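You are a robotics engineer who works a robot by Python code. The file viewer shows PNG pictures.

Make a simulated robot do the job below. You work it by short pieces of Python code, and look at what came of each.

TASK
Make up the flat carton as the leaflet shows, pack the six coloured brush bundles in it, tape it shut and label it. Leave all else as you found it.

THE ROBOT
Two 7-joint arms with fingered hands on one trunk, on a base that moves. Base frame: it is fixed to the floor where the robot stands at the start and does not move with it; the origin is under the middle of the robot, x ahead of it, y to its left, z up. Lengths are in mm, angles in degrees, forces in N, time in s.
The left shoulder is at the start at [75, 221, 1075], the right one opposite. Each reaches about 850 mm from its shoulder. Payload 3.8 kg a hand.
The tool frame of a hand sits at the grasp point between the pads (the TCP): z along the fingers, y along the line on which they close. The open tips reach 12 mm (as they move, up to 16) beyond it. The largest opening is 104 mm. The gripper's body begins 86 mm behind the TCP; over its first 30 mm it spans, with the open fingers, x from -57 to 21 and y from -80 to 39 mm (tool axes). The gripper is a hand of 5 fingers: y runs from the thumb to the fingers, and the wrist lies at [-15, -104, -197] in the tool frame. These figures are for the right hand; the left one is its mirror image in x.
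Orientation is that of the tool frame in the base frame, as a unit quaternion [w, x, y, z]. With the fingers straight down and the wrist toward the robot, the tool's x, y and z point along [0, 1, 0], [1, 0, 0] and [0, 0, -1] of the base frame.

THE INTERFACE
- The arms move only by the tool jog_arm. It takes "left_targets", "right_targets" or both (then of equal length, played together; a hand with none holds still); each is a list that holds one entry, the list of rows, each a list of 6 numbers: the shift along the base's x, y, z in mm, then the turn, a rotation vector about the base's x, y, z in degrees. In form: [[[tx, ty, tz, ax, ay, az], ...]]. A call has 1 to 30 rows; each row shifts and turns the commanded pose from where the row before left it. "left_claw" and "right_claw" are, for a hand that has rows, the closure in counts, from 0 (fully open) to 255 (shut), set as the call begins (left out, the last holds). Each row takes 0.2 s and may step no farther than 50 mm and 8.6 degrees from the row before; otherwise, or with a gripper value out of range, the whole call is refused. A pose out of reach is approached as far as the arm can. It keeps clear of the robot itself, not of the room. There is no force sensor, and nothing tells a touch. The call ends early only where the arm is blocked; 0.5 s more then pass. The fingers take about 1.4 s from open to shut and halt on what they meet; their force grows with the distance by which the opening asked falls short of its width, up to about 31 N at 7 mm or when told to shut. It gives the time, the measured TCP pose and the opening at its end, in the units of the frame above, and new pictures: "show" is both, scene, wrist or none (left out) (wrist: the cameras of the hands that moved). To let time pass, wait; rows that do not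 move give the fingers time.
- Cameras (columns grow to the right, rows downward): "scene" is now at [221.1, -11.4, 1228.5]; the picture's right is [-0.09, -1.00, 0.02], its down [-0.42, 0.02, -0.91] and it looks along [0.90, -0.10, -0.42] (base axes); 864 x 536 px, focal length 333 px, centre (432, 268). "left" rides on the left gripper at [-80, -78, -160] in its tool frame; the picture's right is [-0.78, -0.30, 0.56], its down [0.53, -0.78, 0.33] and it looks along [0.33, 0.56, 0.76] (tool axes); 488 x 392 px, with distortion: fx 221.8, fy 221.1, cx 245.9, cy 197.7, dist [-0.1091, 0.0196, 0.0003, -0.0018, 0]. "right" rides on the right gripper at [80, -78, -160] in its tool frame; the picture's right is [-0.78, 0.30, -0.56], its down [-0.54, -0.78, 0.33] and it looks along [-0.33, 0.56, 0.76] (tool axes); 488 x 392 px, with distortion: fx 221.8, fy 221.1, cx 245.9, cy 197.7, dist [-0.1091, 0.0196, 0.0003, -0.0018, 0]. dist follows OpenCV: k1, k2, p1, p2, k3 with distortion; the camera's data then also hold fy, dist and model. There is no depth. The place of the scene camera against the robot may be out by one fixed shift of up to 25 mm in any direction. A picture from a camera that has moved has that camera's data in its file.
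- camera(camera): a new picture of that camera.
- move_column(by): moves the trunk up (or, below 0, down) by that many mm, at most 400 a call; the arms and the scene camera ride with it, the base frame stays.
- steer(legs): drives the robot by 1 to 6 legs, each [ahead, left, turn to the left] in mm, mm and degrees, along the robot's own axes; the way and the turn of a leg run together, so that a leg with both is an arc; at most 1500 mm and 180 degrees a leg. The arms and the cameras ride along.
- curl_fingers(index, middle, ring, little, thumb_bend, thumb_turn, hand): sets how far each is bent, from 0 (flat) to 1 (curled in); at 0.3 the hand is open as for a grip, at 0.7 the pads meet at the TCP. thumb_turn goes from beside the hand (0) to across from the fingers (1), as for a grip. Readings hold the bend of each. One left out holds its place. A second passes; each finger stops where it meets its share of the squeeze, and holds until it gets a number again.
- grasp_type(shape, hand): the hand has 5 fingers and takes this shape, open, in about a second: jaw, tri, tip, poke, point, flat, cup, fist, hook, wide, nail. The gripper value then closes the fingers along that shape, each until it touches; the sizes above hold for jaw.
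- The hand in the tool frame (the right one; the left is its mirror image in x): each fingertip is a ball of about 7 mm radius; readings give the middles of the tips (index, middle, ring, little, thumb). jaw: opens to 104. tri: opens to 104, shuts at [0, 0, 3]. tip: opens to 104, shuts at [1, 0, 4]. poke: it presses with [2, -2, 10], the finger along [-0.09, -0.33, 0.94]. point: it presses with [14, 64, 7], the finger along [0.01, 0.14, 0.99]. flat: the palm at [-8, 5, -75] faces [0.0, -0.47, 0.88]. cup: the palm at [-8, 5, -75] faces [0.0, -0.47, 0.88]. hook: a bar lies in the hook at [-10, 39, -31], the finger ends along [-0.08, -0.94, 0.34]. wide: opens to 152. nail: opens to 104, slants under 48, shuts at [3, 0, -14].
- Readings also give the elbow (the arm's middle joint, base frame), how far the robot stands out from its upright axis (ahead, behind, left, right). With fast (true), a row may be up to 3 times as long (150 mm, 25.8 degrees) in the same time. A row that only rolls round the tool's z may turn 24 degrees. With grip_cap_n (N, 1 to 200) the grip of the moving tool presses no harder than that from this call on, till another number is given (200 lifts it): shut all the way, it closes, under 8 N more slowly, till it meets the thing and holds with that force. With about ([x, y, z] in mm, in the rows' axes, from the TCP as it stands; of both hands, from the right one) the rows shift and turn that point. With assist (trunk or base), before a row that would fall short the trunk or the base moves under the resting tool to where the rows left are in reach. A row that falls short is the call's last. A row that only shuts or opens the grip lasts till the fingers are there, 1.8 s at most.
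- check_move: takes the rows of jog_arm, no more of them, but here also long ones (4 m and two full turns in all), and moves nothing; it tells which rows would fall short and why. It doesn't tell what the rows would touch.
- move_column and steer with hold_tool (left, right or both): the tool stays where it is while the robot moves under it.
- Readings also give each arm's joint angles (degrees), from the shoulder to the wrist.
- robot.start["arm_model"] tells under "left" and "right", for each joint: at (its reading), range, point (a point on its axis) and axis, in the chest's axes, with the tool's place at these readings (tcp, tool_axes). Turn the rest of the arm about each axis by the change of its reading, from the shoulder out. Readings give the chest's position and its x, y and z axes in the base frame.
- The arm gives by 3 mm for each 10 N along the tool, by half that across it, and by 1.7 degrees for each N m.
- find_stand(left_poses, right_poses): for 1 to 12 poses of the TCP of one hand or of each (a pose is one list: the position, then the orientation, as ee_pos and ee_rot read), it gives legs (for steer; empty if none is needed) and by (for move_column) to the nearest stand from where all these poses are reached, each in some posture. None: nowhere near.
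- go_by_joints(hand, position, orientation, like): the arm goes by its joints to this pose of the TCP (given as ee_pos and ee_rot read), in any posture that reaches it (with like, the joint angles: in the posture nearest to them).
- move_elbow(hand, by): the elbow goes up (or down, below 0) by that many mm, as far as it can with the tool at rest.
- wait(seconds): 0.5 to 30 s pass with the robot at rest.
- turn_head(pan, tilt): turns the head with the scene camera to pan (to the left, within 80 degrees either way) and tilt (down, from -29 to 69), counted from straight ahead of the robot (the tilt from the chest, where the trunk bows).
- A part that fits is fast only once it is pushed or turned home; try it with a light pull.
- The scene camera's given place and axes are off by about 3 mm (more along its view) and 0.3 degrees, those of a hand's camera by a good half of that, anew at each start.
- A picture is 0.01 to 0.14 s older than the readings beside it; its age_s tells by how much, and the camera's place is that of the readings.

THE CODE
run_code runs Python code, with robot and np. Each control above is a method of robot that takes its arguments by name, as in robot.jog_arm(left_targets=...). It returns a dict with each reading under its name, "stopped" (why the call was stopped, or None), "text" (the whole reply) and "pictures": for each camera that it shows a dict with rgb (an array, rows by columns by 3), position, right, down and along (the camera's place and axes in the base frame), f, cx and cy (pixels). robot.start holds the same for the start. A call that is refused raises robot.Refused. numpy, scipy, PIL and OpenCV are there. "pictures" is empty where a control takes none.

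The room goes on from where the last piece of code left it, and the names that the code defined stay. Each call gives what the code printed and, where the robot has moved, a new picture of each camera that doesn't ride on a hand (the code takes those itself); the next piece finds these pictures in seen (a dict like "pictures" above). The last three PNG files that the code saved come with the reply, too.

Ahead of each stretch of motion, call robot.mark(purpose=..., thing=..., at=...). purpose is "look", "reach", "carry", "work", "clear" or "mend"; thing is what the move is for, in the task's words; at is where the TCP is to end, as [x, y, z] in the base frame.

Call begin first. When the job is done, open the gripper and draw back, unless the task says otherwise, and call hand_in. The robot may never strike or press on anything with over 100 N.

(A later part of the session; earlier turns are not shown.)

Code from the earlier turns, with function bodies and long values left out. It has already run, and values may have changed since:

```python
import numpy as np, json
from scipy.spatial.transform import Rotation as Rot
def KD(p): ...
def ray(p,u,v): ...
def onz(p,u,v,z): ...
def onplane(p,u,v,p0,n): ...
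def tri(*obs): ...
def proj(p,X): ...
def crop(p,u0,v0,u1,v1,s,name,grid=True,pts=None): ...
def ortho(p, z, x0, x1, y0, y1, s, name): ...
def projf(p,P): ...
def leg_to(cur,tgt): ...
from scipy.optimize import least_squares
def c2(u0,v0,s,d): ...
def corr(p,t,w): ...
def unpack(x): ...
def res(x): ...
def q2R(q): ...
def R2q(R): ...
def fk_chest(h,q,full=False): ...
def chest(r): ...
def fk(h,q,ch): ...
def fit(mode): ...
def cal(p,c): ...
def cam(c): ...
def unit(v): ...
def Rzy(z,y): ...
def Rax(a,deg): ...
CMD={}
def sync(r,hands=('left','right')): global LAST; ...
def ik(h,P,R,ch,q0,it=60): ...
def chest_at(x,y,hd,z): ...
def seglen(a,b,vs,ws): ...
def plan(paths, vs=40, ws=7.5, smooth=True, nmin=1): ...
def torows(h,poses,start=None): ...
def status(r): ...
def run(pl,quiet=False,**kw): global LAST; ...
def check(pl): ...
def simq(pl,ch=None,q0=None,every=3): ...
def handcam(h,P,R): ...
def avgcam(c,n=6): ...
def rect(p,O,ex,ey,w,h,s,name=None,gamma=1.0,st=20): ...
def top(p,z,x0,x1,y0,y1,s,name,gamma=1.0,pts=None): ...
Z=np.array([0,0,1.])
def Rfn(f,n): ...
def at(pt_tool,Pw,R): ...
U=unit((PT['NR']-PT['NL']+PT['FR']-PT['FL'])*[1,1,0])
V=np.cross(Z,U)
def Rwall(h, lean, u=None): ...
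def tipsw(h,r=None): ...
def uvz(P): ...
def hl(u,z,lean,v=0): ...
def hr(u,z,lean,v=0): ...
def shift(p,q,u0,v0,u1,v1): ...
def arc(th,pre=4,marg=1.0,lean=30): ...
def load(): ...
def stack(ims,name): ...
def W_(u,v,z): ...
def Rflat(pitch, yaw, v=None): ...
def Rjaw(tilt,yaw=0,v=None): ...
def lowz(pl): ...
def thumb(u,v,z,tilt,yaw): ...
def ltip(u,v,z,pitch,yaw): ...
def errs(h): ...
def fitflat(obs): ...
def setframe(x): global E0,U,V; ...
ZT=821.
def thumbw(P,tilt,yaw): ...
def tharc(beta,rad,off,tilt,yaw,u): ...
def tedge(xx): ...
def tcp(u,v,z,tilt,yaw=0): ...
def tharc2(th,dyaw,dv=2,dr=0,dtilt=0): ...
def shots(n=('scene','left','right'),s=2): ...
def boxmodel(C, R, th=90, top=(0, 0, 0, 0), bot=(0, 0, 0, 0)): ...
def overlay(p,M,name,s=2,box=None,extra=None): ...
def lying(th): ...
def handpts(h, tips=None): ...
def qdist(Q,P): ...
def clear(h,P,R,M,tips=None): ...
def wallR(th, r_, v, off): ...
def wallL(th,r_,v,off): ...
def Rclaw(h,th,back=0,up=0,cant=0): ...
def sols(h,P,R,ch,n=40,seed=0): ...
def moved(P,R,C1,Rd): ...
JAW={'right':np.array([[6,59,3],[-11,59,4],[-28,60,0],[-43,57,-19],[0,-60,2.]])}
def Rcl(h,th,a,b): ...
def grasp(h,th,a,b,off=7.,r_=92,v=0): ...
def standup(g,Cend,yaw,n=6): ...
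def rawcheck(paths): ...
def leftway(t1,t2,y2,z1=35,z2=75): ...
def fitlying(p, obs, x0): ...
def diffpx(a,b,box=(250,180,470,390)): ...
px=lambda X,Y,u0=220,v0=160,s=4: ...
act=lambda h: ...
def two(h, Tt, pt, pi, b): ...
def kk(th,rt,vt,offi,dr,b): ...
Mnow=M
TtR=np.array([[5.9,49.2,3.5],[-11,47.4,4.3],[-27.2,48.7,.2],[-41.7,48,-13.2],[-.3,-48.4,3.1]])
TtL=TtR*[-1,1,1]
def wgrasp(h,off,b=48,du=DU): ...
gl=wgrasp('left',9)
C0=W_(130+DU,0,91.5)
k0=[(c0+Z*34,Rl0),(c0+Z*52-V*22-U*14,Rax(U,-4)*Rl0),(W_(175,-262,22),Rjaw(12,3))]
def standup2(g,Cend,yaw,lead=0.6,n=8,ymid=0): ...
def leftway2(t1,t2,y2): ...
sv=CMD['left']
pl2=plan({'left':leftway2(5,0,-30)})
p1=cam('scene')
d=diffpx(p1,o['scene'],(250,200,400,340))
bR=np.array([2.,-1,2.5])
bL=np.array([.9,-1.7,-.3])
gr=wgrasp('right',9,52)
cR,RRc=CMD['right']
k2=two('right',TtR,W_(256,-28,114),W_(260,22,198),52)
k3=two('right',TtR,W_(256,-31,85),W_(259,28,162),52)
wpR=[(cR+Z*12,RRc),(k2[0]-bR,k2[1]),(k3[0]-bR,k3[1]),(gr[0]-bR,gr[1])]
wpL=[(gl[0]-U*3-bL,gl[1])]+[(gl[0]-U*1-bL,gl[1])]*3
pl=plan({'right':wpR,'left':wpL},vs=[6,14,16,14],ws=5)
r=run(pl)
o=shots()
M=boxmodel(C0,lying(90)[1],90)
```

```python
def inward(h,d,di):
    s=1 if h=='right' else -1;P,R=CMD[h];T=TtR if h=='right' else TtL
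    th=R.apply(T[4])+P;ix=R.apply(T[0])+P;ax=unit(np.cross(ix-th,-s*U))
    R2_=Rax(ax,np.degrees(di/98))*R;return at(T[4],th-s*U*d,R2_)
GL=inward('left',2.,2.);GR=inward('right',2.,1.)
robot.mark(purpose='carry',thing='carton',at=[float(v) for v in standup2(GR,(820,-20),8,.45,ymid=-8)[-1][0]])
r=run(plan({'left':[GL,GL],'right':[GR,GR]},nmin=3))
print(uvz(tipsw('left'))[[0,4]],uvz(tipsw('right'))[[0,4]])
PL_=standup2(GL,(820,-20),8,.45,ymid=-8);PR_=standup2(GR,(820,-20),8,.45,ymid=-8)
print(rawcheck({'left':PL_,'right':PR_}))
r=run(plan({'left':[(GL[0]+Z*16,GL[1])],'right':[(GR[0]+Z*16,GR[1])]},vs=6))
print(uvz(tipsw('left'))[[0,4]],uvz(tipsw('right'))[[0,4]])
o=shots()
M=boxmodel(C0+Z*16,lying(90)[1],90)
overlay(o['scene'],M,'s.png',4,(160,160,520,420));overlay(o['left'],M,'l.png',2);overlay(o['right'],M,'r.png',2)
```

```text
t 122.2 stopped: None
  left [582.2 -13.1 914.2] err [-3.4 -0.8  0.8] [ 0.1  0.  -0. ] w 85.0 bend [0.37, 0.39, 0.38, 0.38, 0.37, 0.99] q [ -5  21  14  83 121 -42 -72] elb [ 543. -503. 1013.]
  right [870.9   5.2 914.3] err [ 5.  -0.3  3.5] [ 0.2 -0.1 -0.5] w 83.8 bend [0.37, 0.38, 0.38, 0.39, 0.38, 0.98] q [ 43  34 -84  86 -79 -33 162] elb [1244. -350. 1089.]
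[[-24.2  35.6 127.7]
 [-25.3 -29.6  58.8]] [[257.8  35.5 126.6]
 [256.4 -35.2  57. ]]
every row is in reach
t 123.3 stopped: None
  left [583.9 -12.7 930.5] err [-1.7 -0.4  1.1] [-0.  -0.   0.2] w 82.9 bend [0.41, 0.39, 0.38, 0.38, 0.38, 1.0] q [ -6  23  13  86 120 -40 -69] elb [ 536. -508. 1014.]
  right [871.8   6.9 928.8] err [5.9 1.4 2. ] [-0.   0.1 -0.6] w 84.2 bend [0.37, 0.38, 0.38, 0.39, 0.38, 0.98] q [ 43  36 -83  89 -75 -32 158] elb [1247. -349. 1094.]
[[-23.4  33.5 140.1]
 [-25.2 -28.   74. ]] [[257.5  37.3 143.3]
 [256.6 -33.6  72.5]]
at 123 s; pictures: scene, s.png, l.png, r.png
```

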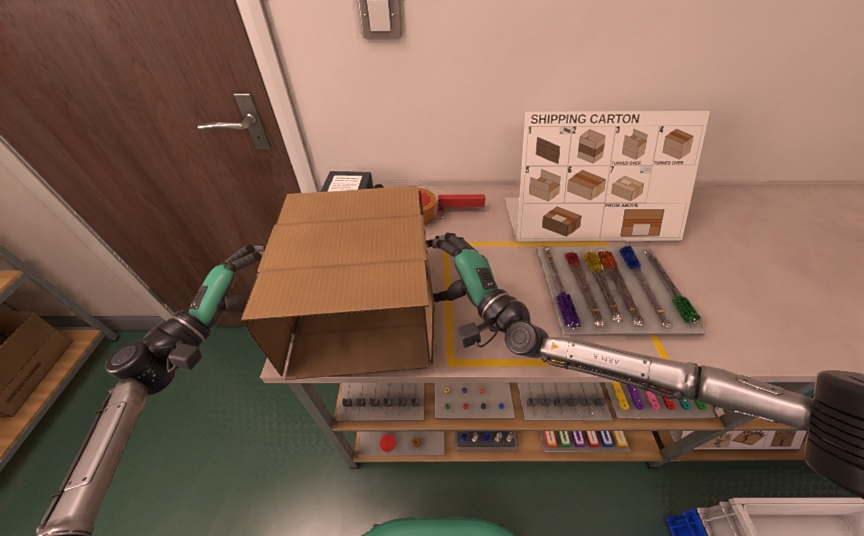

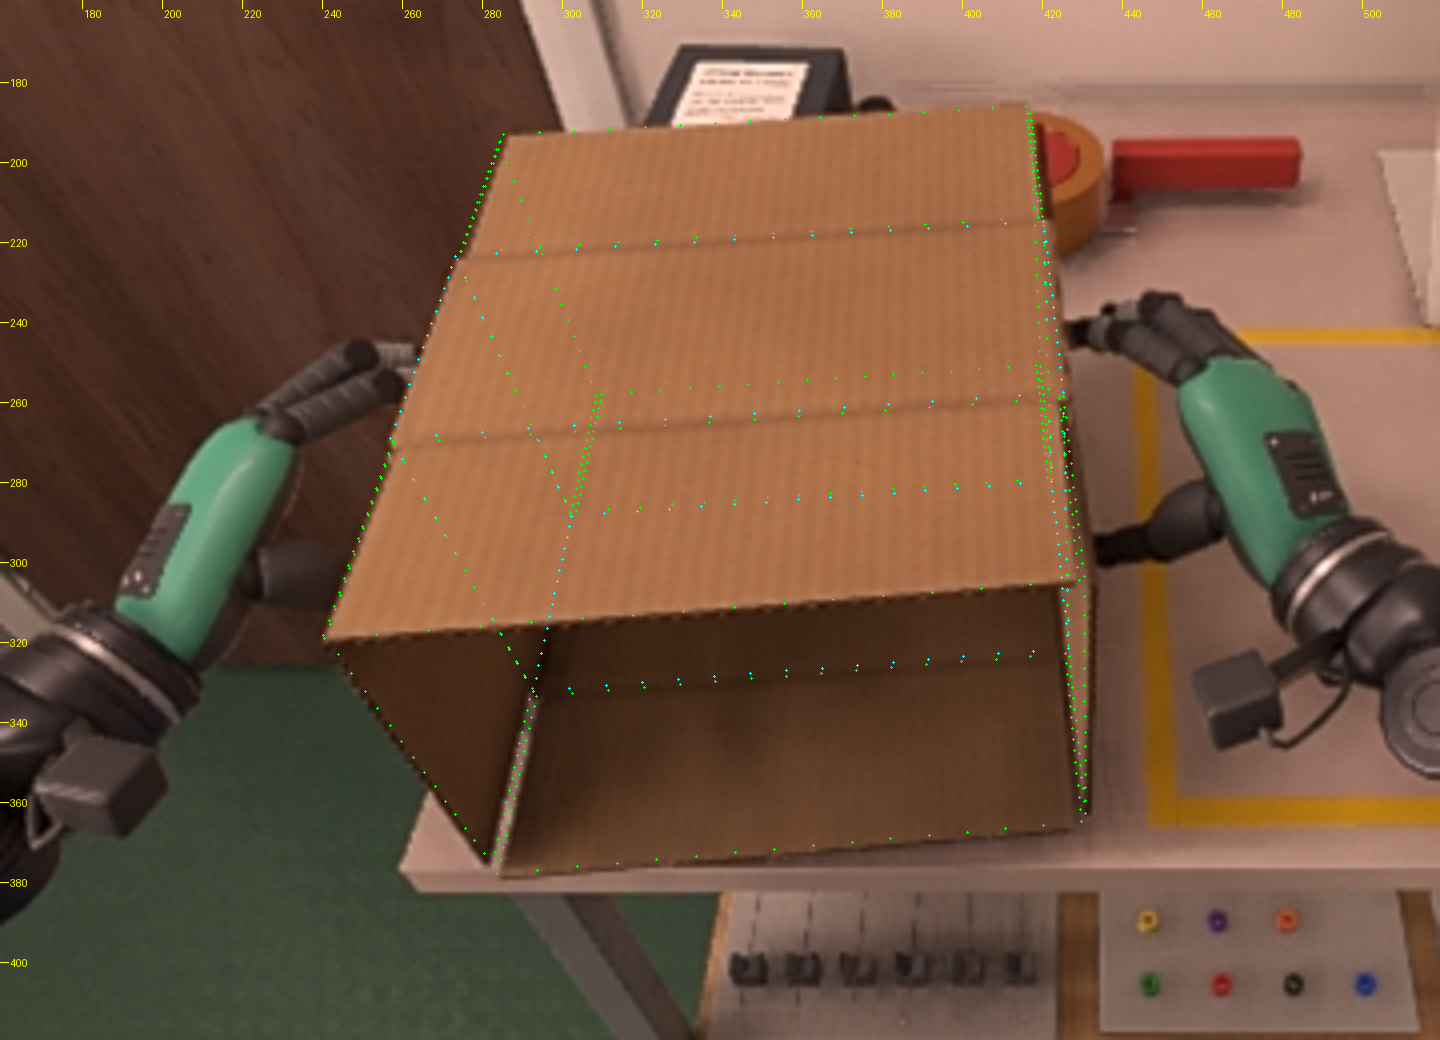

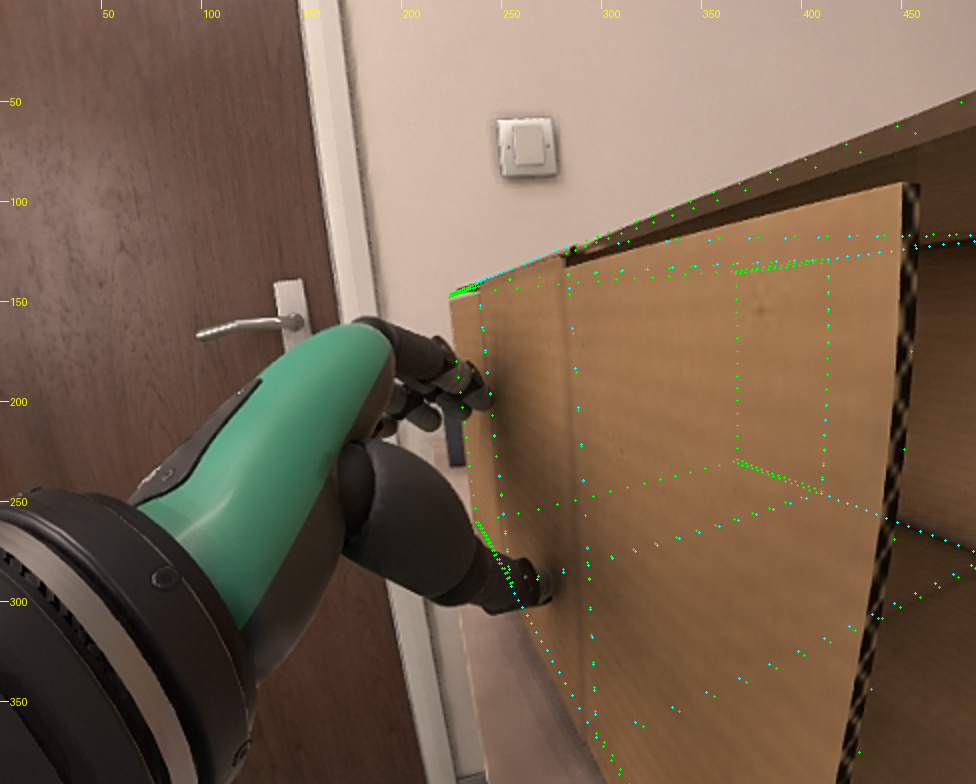

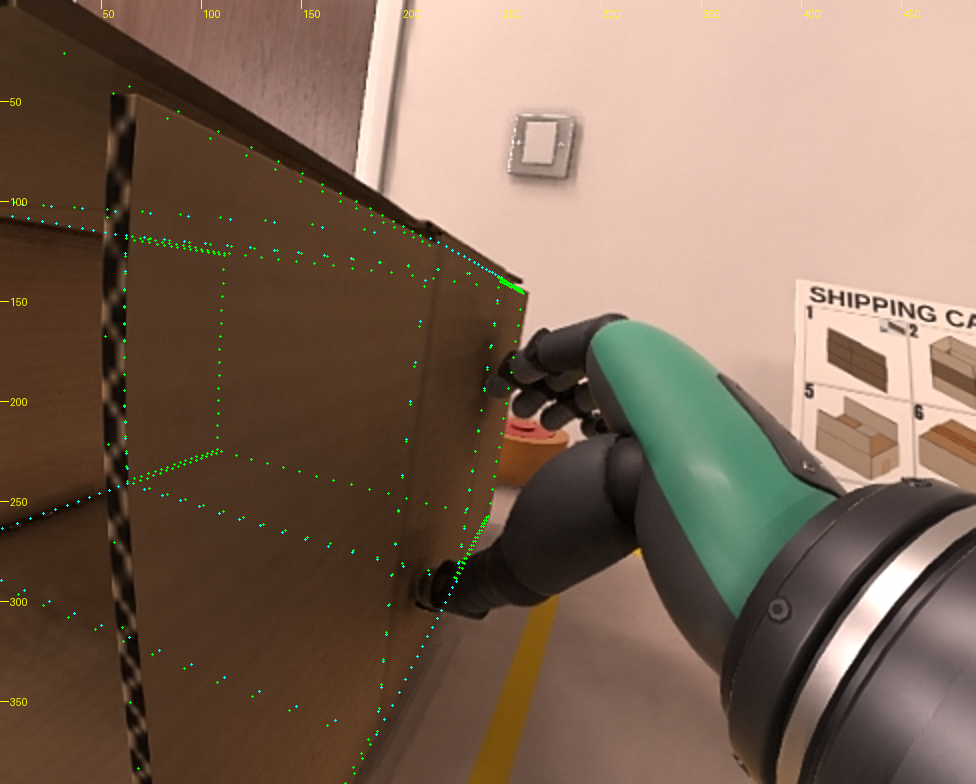

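```python
PL_=standup2(GL,(825,-20),8,.45,n=12,ymid=-8);PR_=standup2(GR,(825,-20),8,.45,n=12,ymid=-8)
print(rawcheck({'left':PL_[1:],'right':PR_[1:]}))
def boxpose_from_hands():
    # rigid motion of the held tube from the two commanded poses
    Rd=CMD['right'][1]*GR[1].inv();return CMD['right'][0]+Rd.apply(C0-GR[0]),Rd*RB
RB=lying(90)[1]
pl=plan({'left':PL_[1:7],'right':PR_[1:7]},vs=18,ws=4)
print([round(np.linalg.norm(a[0]-b[0]),1) for a,b in zip(pl['left'],pl['right'])])
r=run(pl)
print(np.linalg.norm(tipsw('left')[[0,4]]-tipsw('right')[[0,4]],axis=1))
o=shots()
M=boxmodel(*boxpose_from_hands(),90)
overlay(o['scene'],M,'s.png',3,(160,120,600,420));overlay(o['left'],M,'l.png',2);overlay(o['right'],M,'r.png',2)
```

```text
every row is in reach
[np.float64(280.5), np.float64(280.6), np.float64(280.8), np.float64(280.9), np.float64(280.9), np.float64(280.9), np.float64(280.9), np.float64(280.9), np.float64(280.9), np.float64(280.9), np.float64(280.9), np.float64(280.9), np.float64(280.9)]
t 126.6 stopped: None
  left [ 680.   -14.3 1004.2] err [-3.   0.4 -0.4] [0.  0.6 0.1] w 81.8 bend [0.39, 0.38, 0.38, 0.38, 0.38, 1.0] q [ 23  61 -29 104  80 -42  35] elb [ 408. -419. 1148.]
  right [ 968.9  -24.8 1005.2] err [5.2 0.1 1.8] [-0.2  0.1 -0.7] w 84.2 bend [0.37, 0.38, 0.38, 0.39, 0.38, 0.98] q [  85   57 -104  111   48  -29   95] elb [1333. -341. 1252.]
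[282.  282.9]
at 127 s; pictures: scene, s.png, l.png, r.png
```

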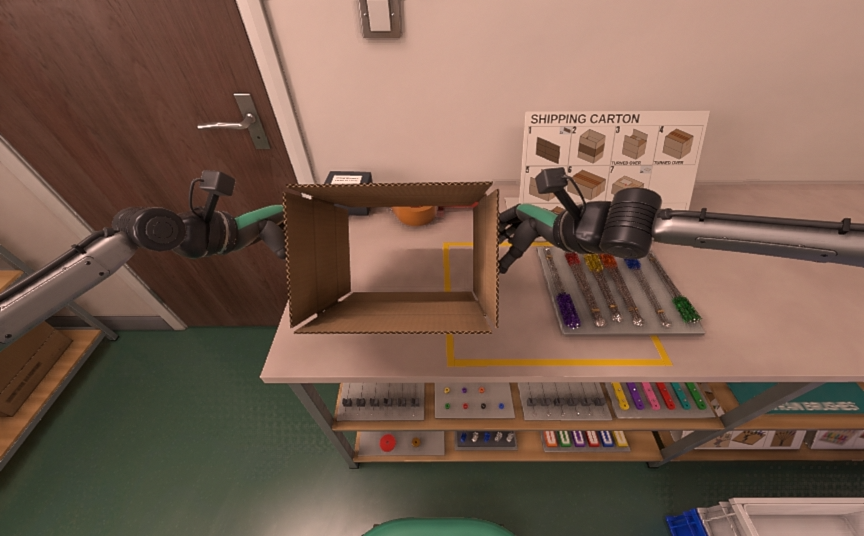

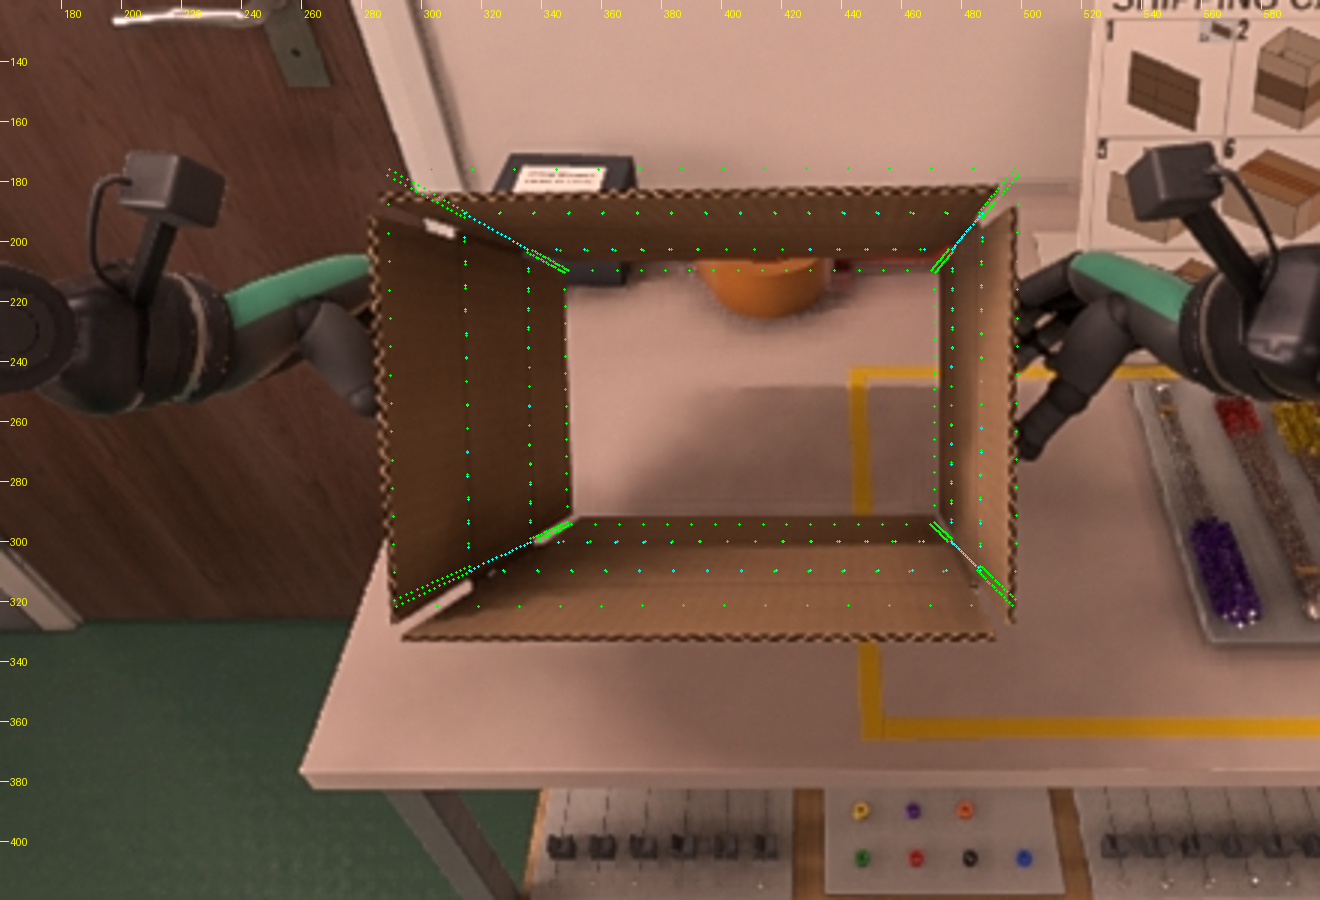

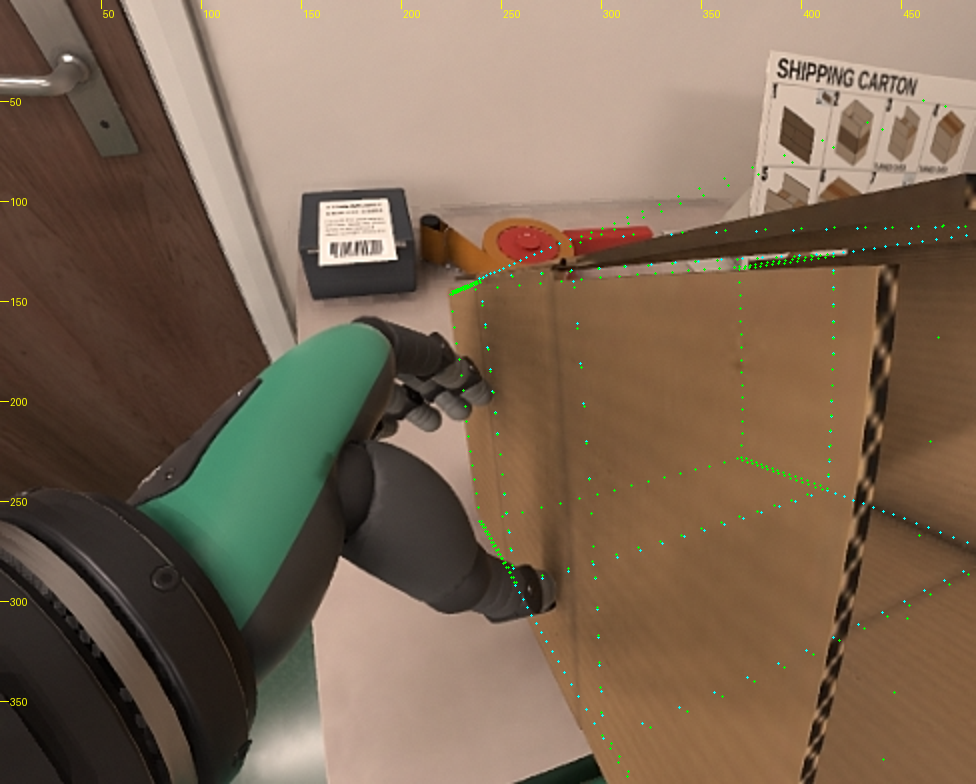

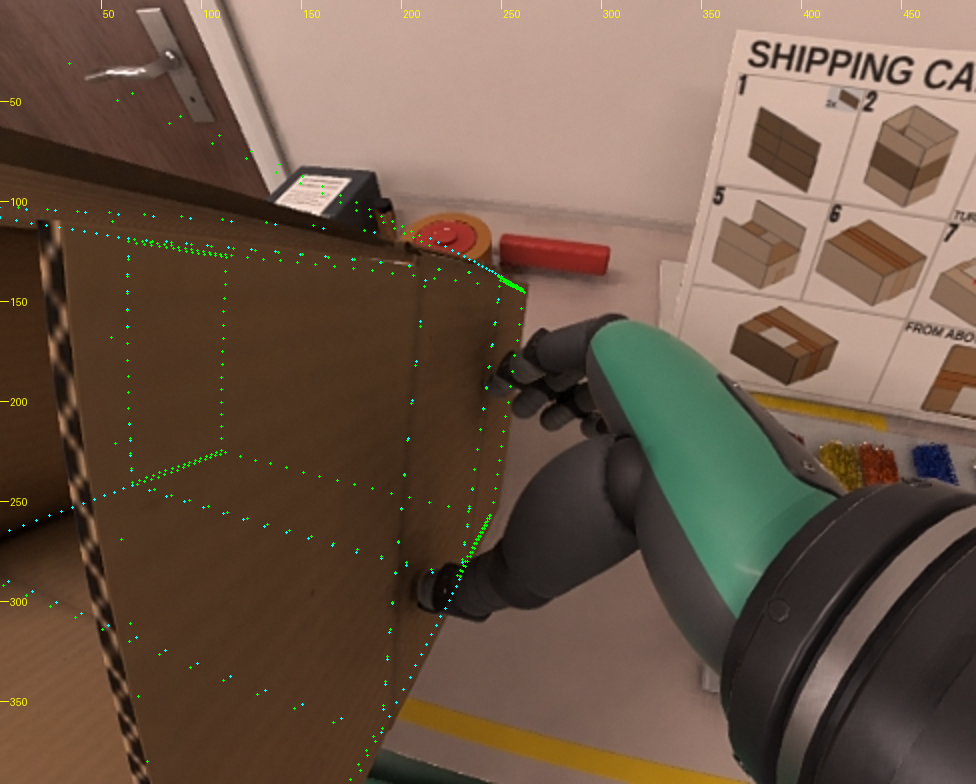

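```python
endL=(PL_[-1][0]+Z*14,PL_[-1][1]);endR=(PR_[-1][0]+Z*14,PR_[-1][1])
pl=plan({'left':PL_[7:-1]+[endL],'right':PR_[7:-1]+[endR]},vs=18,ws=4)
check(pl)
r=run(pl)
print(np.linalg.norm(tipsw('left')[[0,4]]-tipsw('right')[[0,4]],axis=1))
o=shots()
Cb,Rb=boxpose_from_hands();M=boxmodel(Cb,Rb,90);print(Cb,Rb.as_matrix())
overlay(o['scene'],M,'s.png',4,(240,120,580,400));overlay(o['left'],M,'l.png',2);overlay(o['right'],M,'r.png',2)
```

```text
12 rows; every row is in reach
left fingertips at the last pose, as now bent (base frame): [[683.0, -17.0, 947.0], [675.0, -26.0, 941.0], [661.0, -34.0, 934.0], [640.0, -38.0, 935.0], [696.0, -84.0, 1015.0]]
right fingertips at the last pose, as now bent (base frame): [[951.0, 39.0, 950.0], [966.0, 33.0, 944.0], [982.0, 31.0, 939.0], [1002.0, 36.0, 942.0], [967.0, -30.0, 1020.0]]
t 129.5 stopped: None
  left [682.8 -50.7 981.1] err [-3.  -2.5 -0.9] [-0.3  0.1 -0. ] w 81.9 bend [0.38, 0.38, 0.38, 0.38, 0.38, 1.0] q [ 38  52 -37  90  86 -78  63] elb [ 442. -369. 1144.]
  right [965.6   7.6 984.5] err [4.4 0.8 1.7] [-0.1 -0.4 -0.6] w 86.9 bend [0.38, 0.38, 0.38, 0.39, 0.36, 0.98] q [  85   23 -101   49  123  -73   33] elb [1192. -242. 1245.]
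[280.9 282.3]
[825. -20. 983.] [[ 1.  -0.2  0. ]
 [ 0.2  1.   0. ]
 [-0.  -0.   1. ]]
at 129 s; pictures: scene, s.png, l.png, r.png
```

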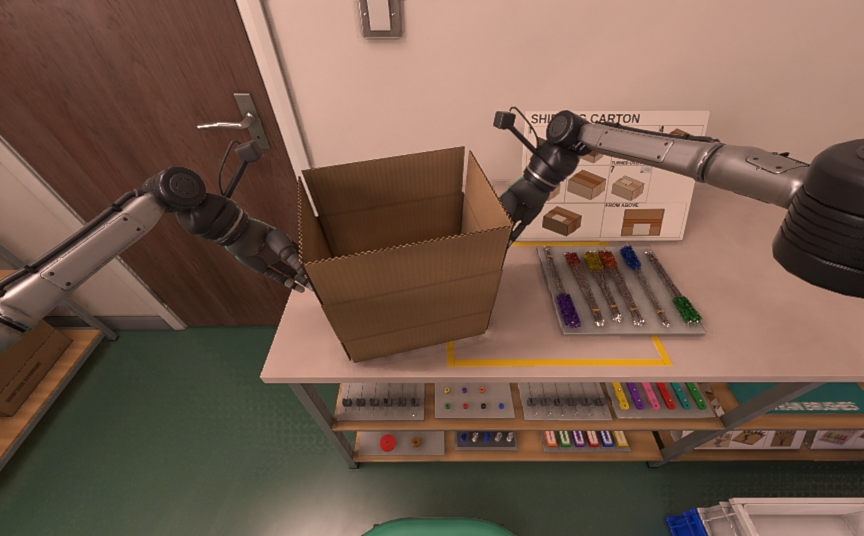

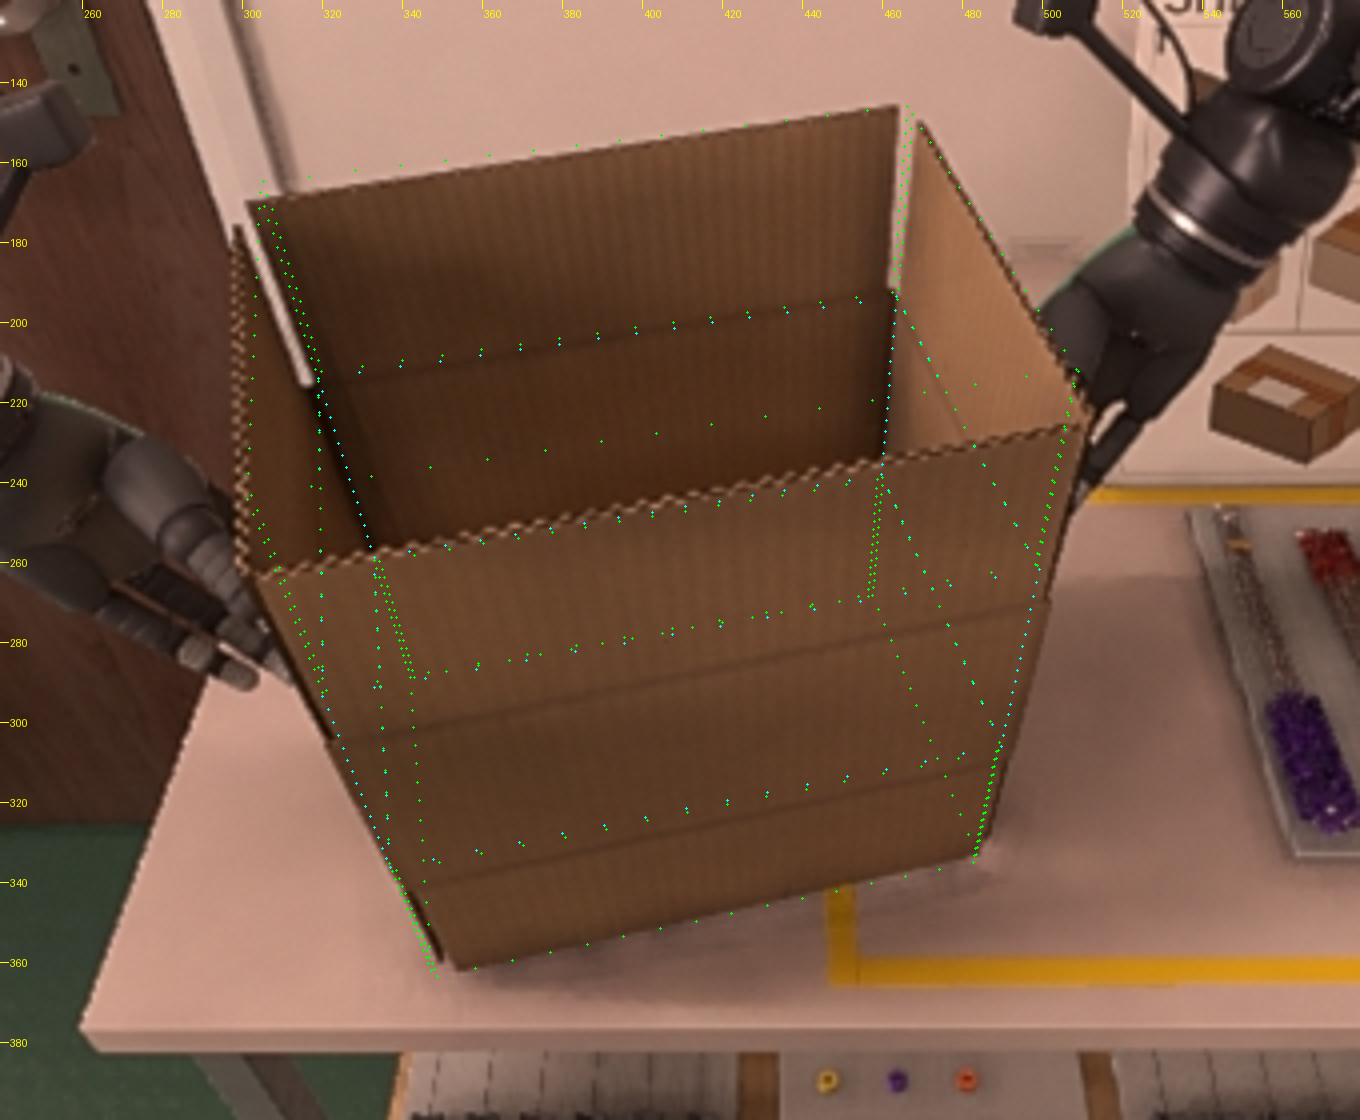

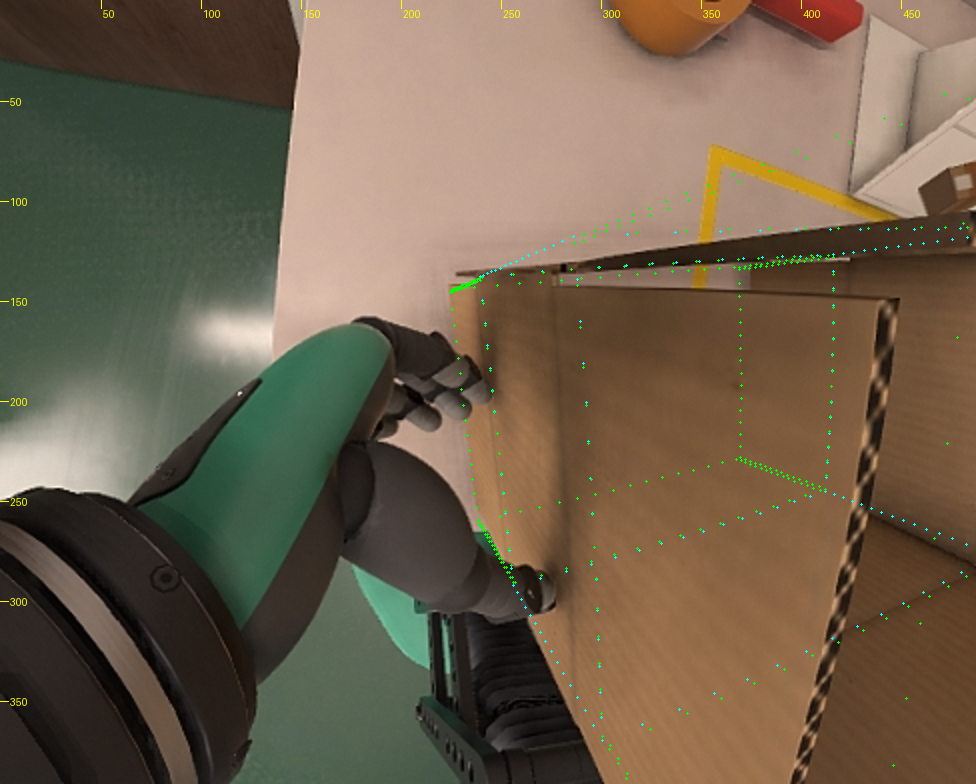

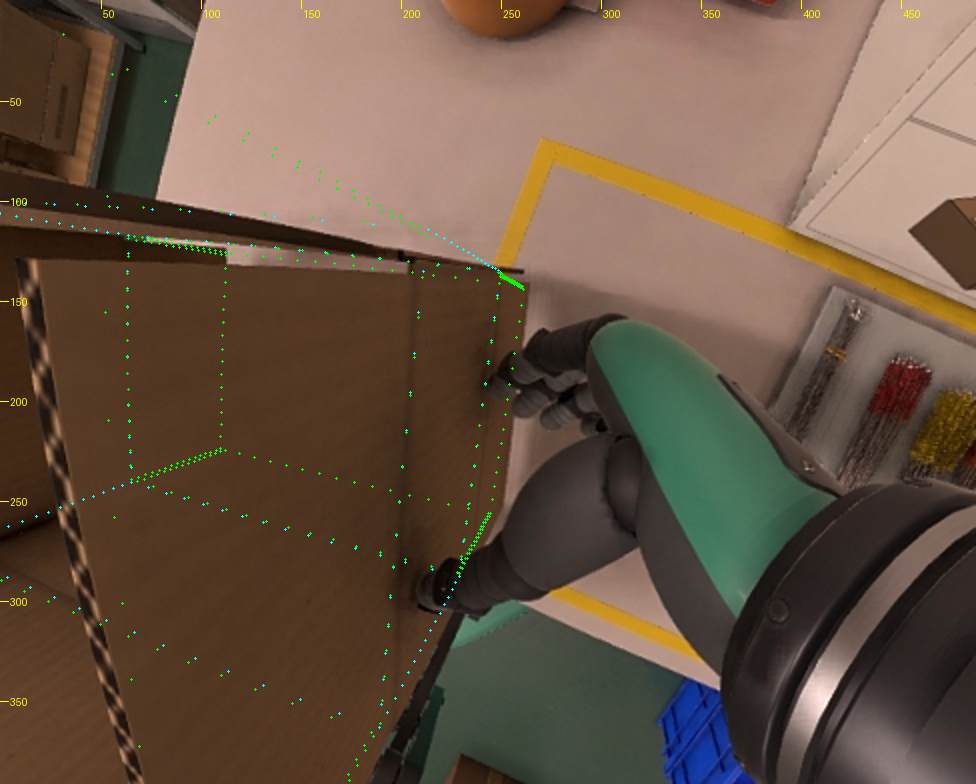

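```python
DIM=dict(BL=260.,BW=180.,BH=110.,FL=90.,gl=2.,gs=2.,ho=3.,FS=90.)
def boxmodel(C,R,th=90,top=(0,0,0,0),bot=(0,0,0,0),D=None):
    D=D or DIM;a=np.radians(th);d=D['BW']*np.array([np.cos(a),np.sin(a),0]);e=np.array([D['BL'],0,0]);H=D['BH']
    c=np.array([0*e,e,e+d,d]);c=c-c.mean(0);M={}
    for i in range(4):
        p,q=c[i],c[(i+1)%4];n=np.cross([0,0,1],unit(q-p))
        M['w%d'%i]=[p-Z*H/2,q-Z*H/2,q+Z*H/2,p+Z*H/2]
        for s,an,nm in((1,top,'t'),(-1,bot,'b')):
            if an is None or an[i] is None: continue
            f=np.radians(an[i]);h=s*Z*(H/2+(0 if i%2 else D['ho']));v=D['FS' if i%2 else 'FL']*(s*Z*np.cos(f)+n*np.sin(f));t=unit(q-p)*D['gs' if i%2 else 'gl']
            M[nm+str(i)]=[p+h+t,q+h-t,q+h+v-t,p+h+v+t]
    return {k:R.apply(np.array(v))+C for k,v in M.items()}
sp=lambda X,Y:('scene',)+px(X,Y,240,120,4);lp=lambda X,Y:('left',)+px(X,Y,0,0,2);rp=lambda X,Y:('right',)+px(X,Y,0,0,2)
obs=[('t2',2,*sp(247,202)),('t2',3,*sp(898,105)),('t0',3,*sp(256,578)),('t0',2,*sp(1068,425)),('t1',2,*sp(920,122)),('t1',3,*sp(1090,408)),('t3',3,*sp(238,226)),('t3',2,*sp(243,573)),
('t0',0,*sp(336,741)),('t0',1,*sp(1040,602)),('b0',0,*sp(420,892)),('b0',1,*sp(996,764)),('b0',3,*sp(457,970)),('b0',2,*sp(975,857)),('t2',1,*sp(313,385)),('t2',0,*sp(887,290)),
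('t3',3,*lp(889,299)),('t3',0,*lp(555,287)),('b3',3,*lp(450,286)),('b2',2,*lp(456,273)),('t1',2,*rp(27,258)),('t1',1,*rp(408,273)),('b1',2,*rp(528,283)),('b2',3,*rp(524,272))]
ks=['BL','BW','BH','FL','gl','gs','ho','FS']
def mod(x): return boxmodel(x[:3],Rot.from_rotvec(np.radians(x[3:6]))*Rb,x[6],top=x[15:19],bot=x[19:23],D=dict(zip(ks,x[7:15])))
x0=np.concatenate([Cb,[0,0,0,90],[DIM[k] for k in ks],np.zeros(8)])
def f(x):
    M=mod(x);return np.concatenate([np.array(projf(o[c],M[k][i][None]))[0]-[u,v] for k,i,c,u,v in obs]+[x[15:]*1.0,(x[7:15]-x0[7:15])*0.08])
s=least_squares(f,x0);x=s.x;print(x[:7],dict(zip(ks,x[7:15].round(1))),x[15:]);print(s.fun[:48].reshape(-1,2).T)
M=mod(x);print({k:(M[k][2:,2]-ZT).round(1) for k in('b0','b1','b2','b3')})
overlay(o['scene'],M,'s.png',4,(240,120,580,400));overlay(o['left'],M,'l.png',2);overlay(o['right'],M,'r.png',2)
```

```text
[824.8 -23.6 978.6   4.9  -0.8   0.1  90.7] {'BL': np.float64(264.5), 'BW': np.float64(184.6), 'BH': np.float64(110.6), 'FL': np.float64(89.7), 'gl': np.float64(5.8), 'gs': np.float64(7.5), 'ho': np.float64(3.2), 'FS': np.float64(89.5)} [ 0.4 -1.5 -0.6  0.6  0.6  0.4 -0.1  0.1]
[[ 0.4 -0.1  0.1  1.9  0.7 -0.3  0.1  0.   0.7 -1.3 -1.4  0.1 -0.  -0.4  0.7 -0.4 -0.2  0.2 -0.1 -0.3 -0.3  0.2  0.4 -0. ]
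 [ 0.4  0.6 -0.4 -0.1  0.5  1.4  0.2 -0.9  0.1 -0.6 -0.1 -0.2  1.1 -0.3 -0.5 -0.6 -0.1  0.1  0.   0.8 -0.   0.3 -0.4 -0.7]]
{'b0': array([ 6.5, -1.5]), 'b1': array([24.5, 10.7]), 'b2': array([13.4, 21.4]), 'b3': array([ 2.3, 16.1])}
at 129 s; pictures: s.png, l.png, r.png
```

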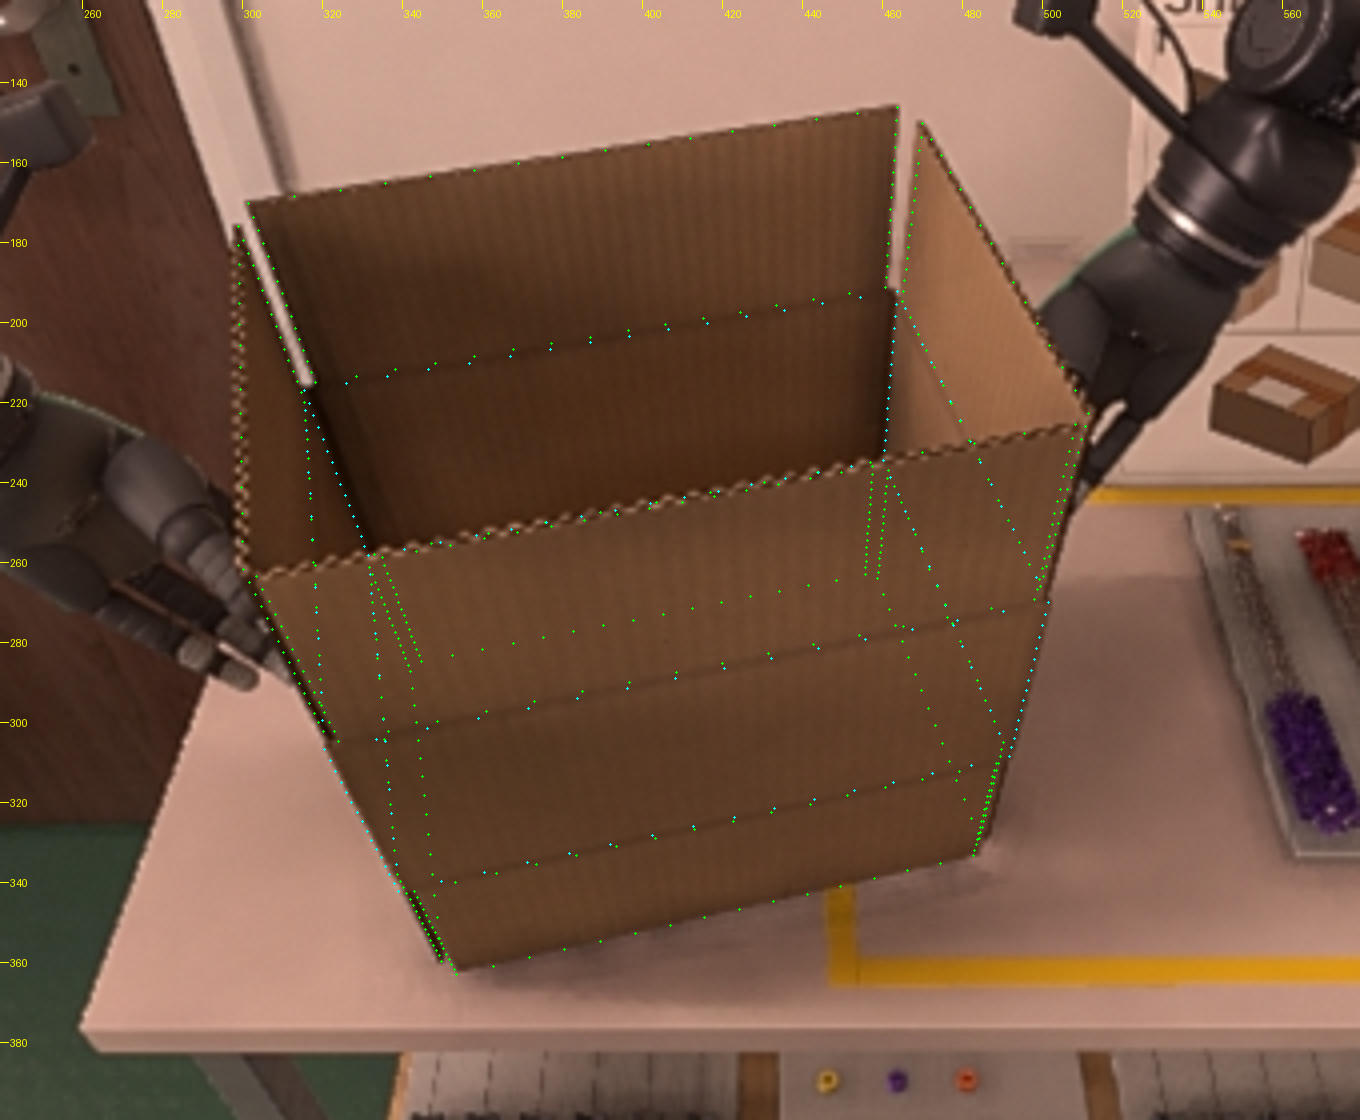

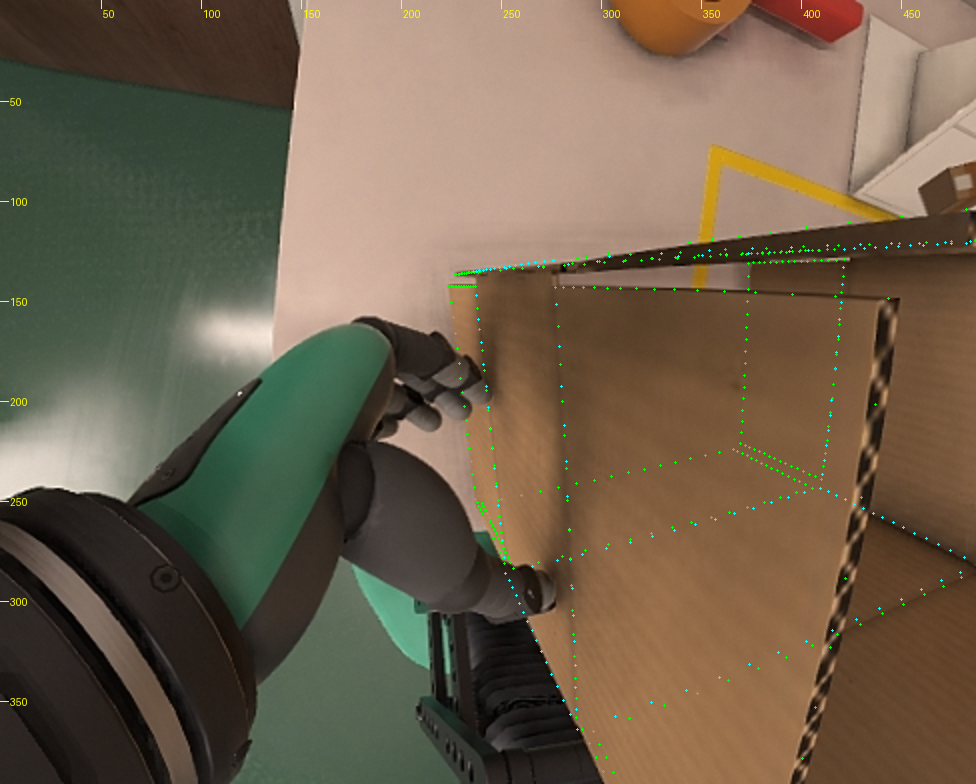

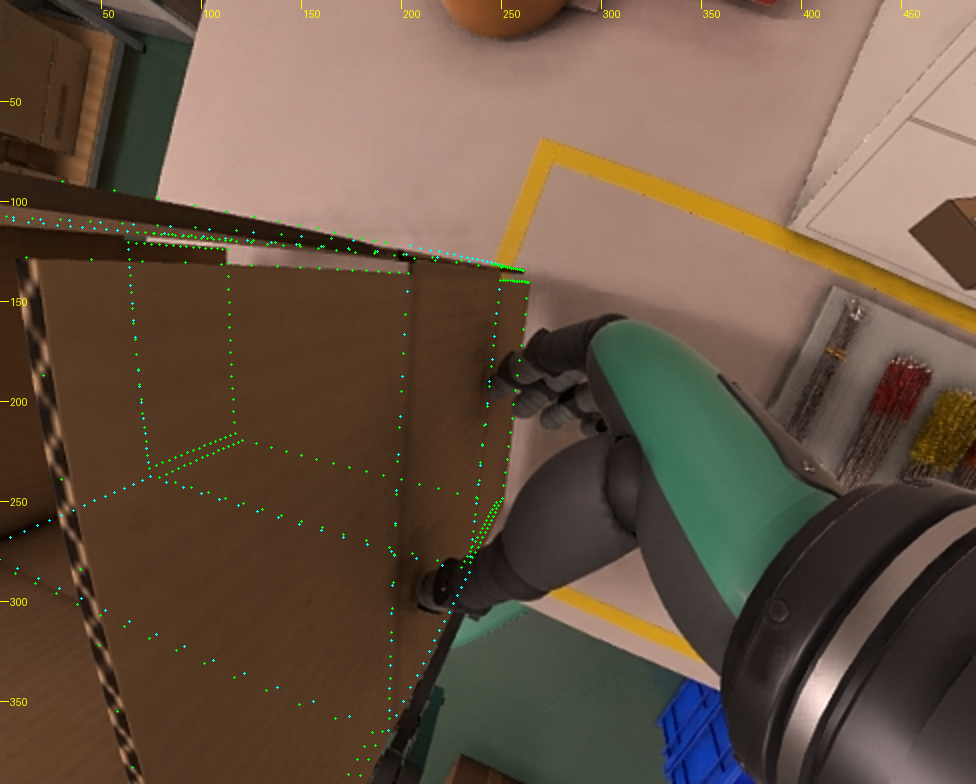

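```python
DIM=dict(BL=264.,BW=184.,BH=110.5,FL=90.,gl=5.8,gs=7.3,ho=3.1,FS=89.7)
Cn=x[:3].copy();Rn=Rot.from_rotvec(np.radians(x[3:6]))*Rb
ax=np.cross(Rn.apply(Z),Z);Rfix=Rot.from_rotvec(unit(ax)*np.arcsin(np.linalg.norm(ax))*1.08)
Cd=np.array([Cn[0],Cn[1],ZT+148.3])
def rigid(h,Rd,Cfrom,Cto): return Cto+Rd.apply(CMD[h][0]-Cfrom),Rd*CMD[h][1]
paths={h:[rigid(h,Rfix,Cn,Cd+Z*8),rigid(h,Rfix,Cn,Cd-Z*2.)] for h in('left','right')}
print(rawcheck(paths))
r=run(plan(paths,vs=[6,4],ws=2.5))
o=shots()
Rb=Rfix*Rn;psi=np.degrees(np.arctan2(*Rb.apply([1,0,0])[[1,0]]));Rb=Rax(Z,psi);M=boxmodel(Cd,Rb,90.5);print(Cd,psi)
overlay(o['scene'],M,'s.png',4,(240,120,580,400));overlay(o['left'],M,'l.png',2);overlay(o['right'],M,'r.png',2)
```

```text
every row is in reach
t 131.0 stopped: None
  left [683.3 -48.7 974.2] err [-2.5 -1.  -0.9] [-0.2 -0.  -0.3] w 81.9 bend [0.38, 0.38, 0.38, 0.38, 0.38, 1.0] q [ 41  49 -39  84  86 -83  64] elb [ 450. -352. 1140.]
  right [966.3   8.1 968.2] err [5.1 1.2 1.6] [ 0.1 -0.8 -0.5] w 81.6 bend [0.37, 0.38, 0.38, 0.39, 0.4, 0.99] q [  81   15 -100   33  125  -80   28] elb [1152. -235. 1225.]
[824.8 -23.6 969.3] 11.898123559008082
at 131 s; pictures: scene, s.png, l.png, r.png
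```

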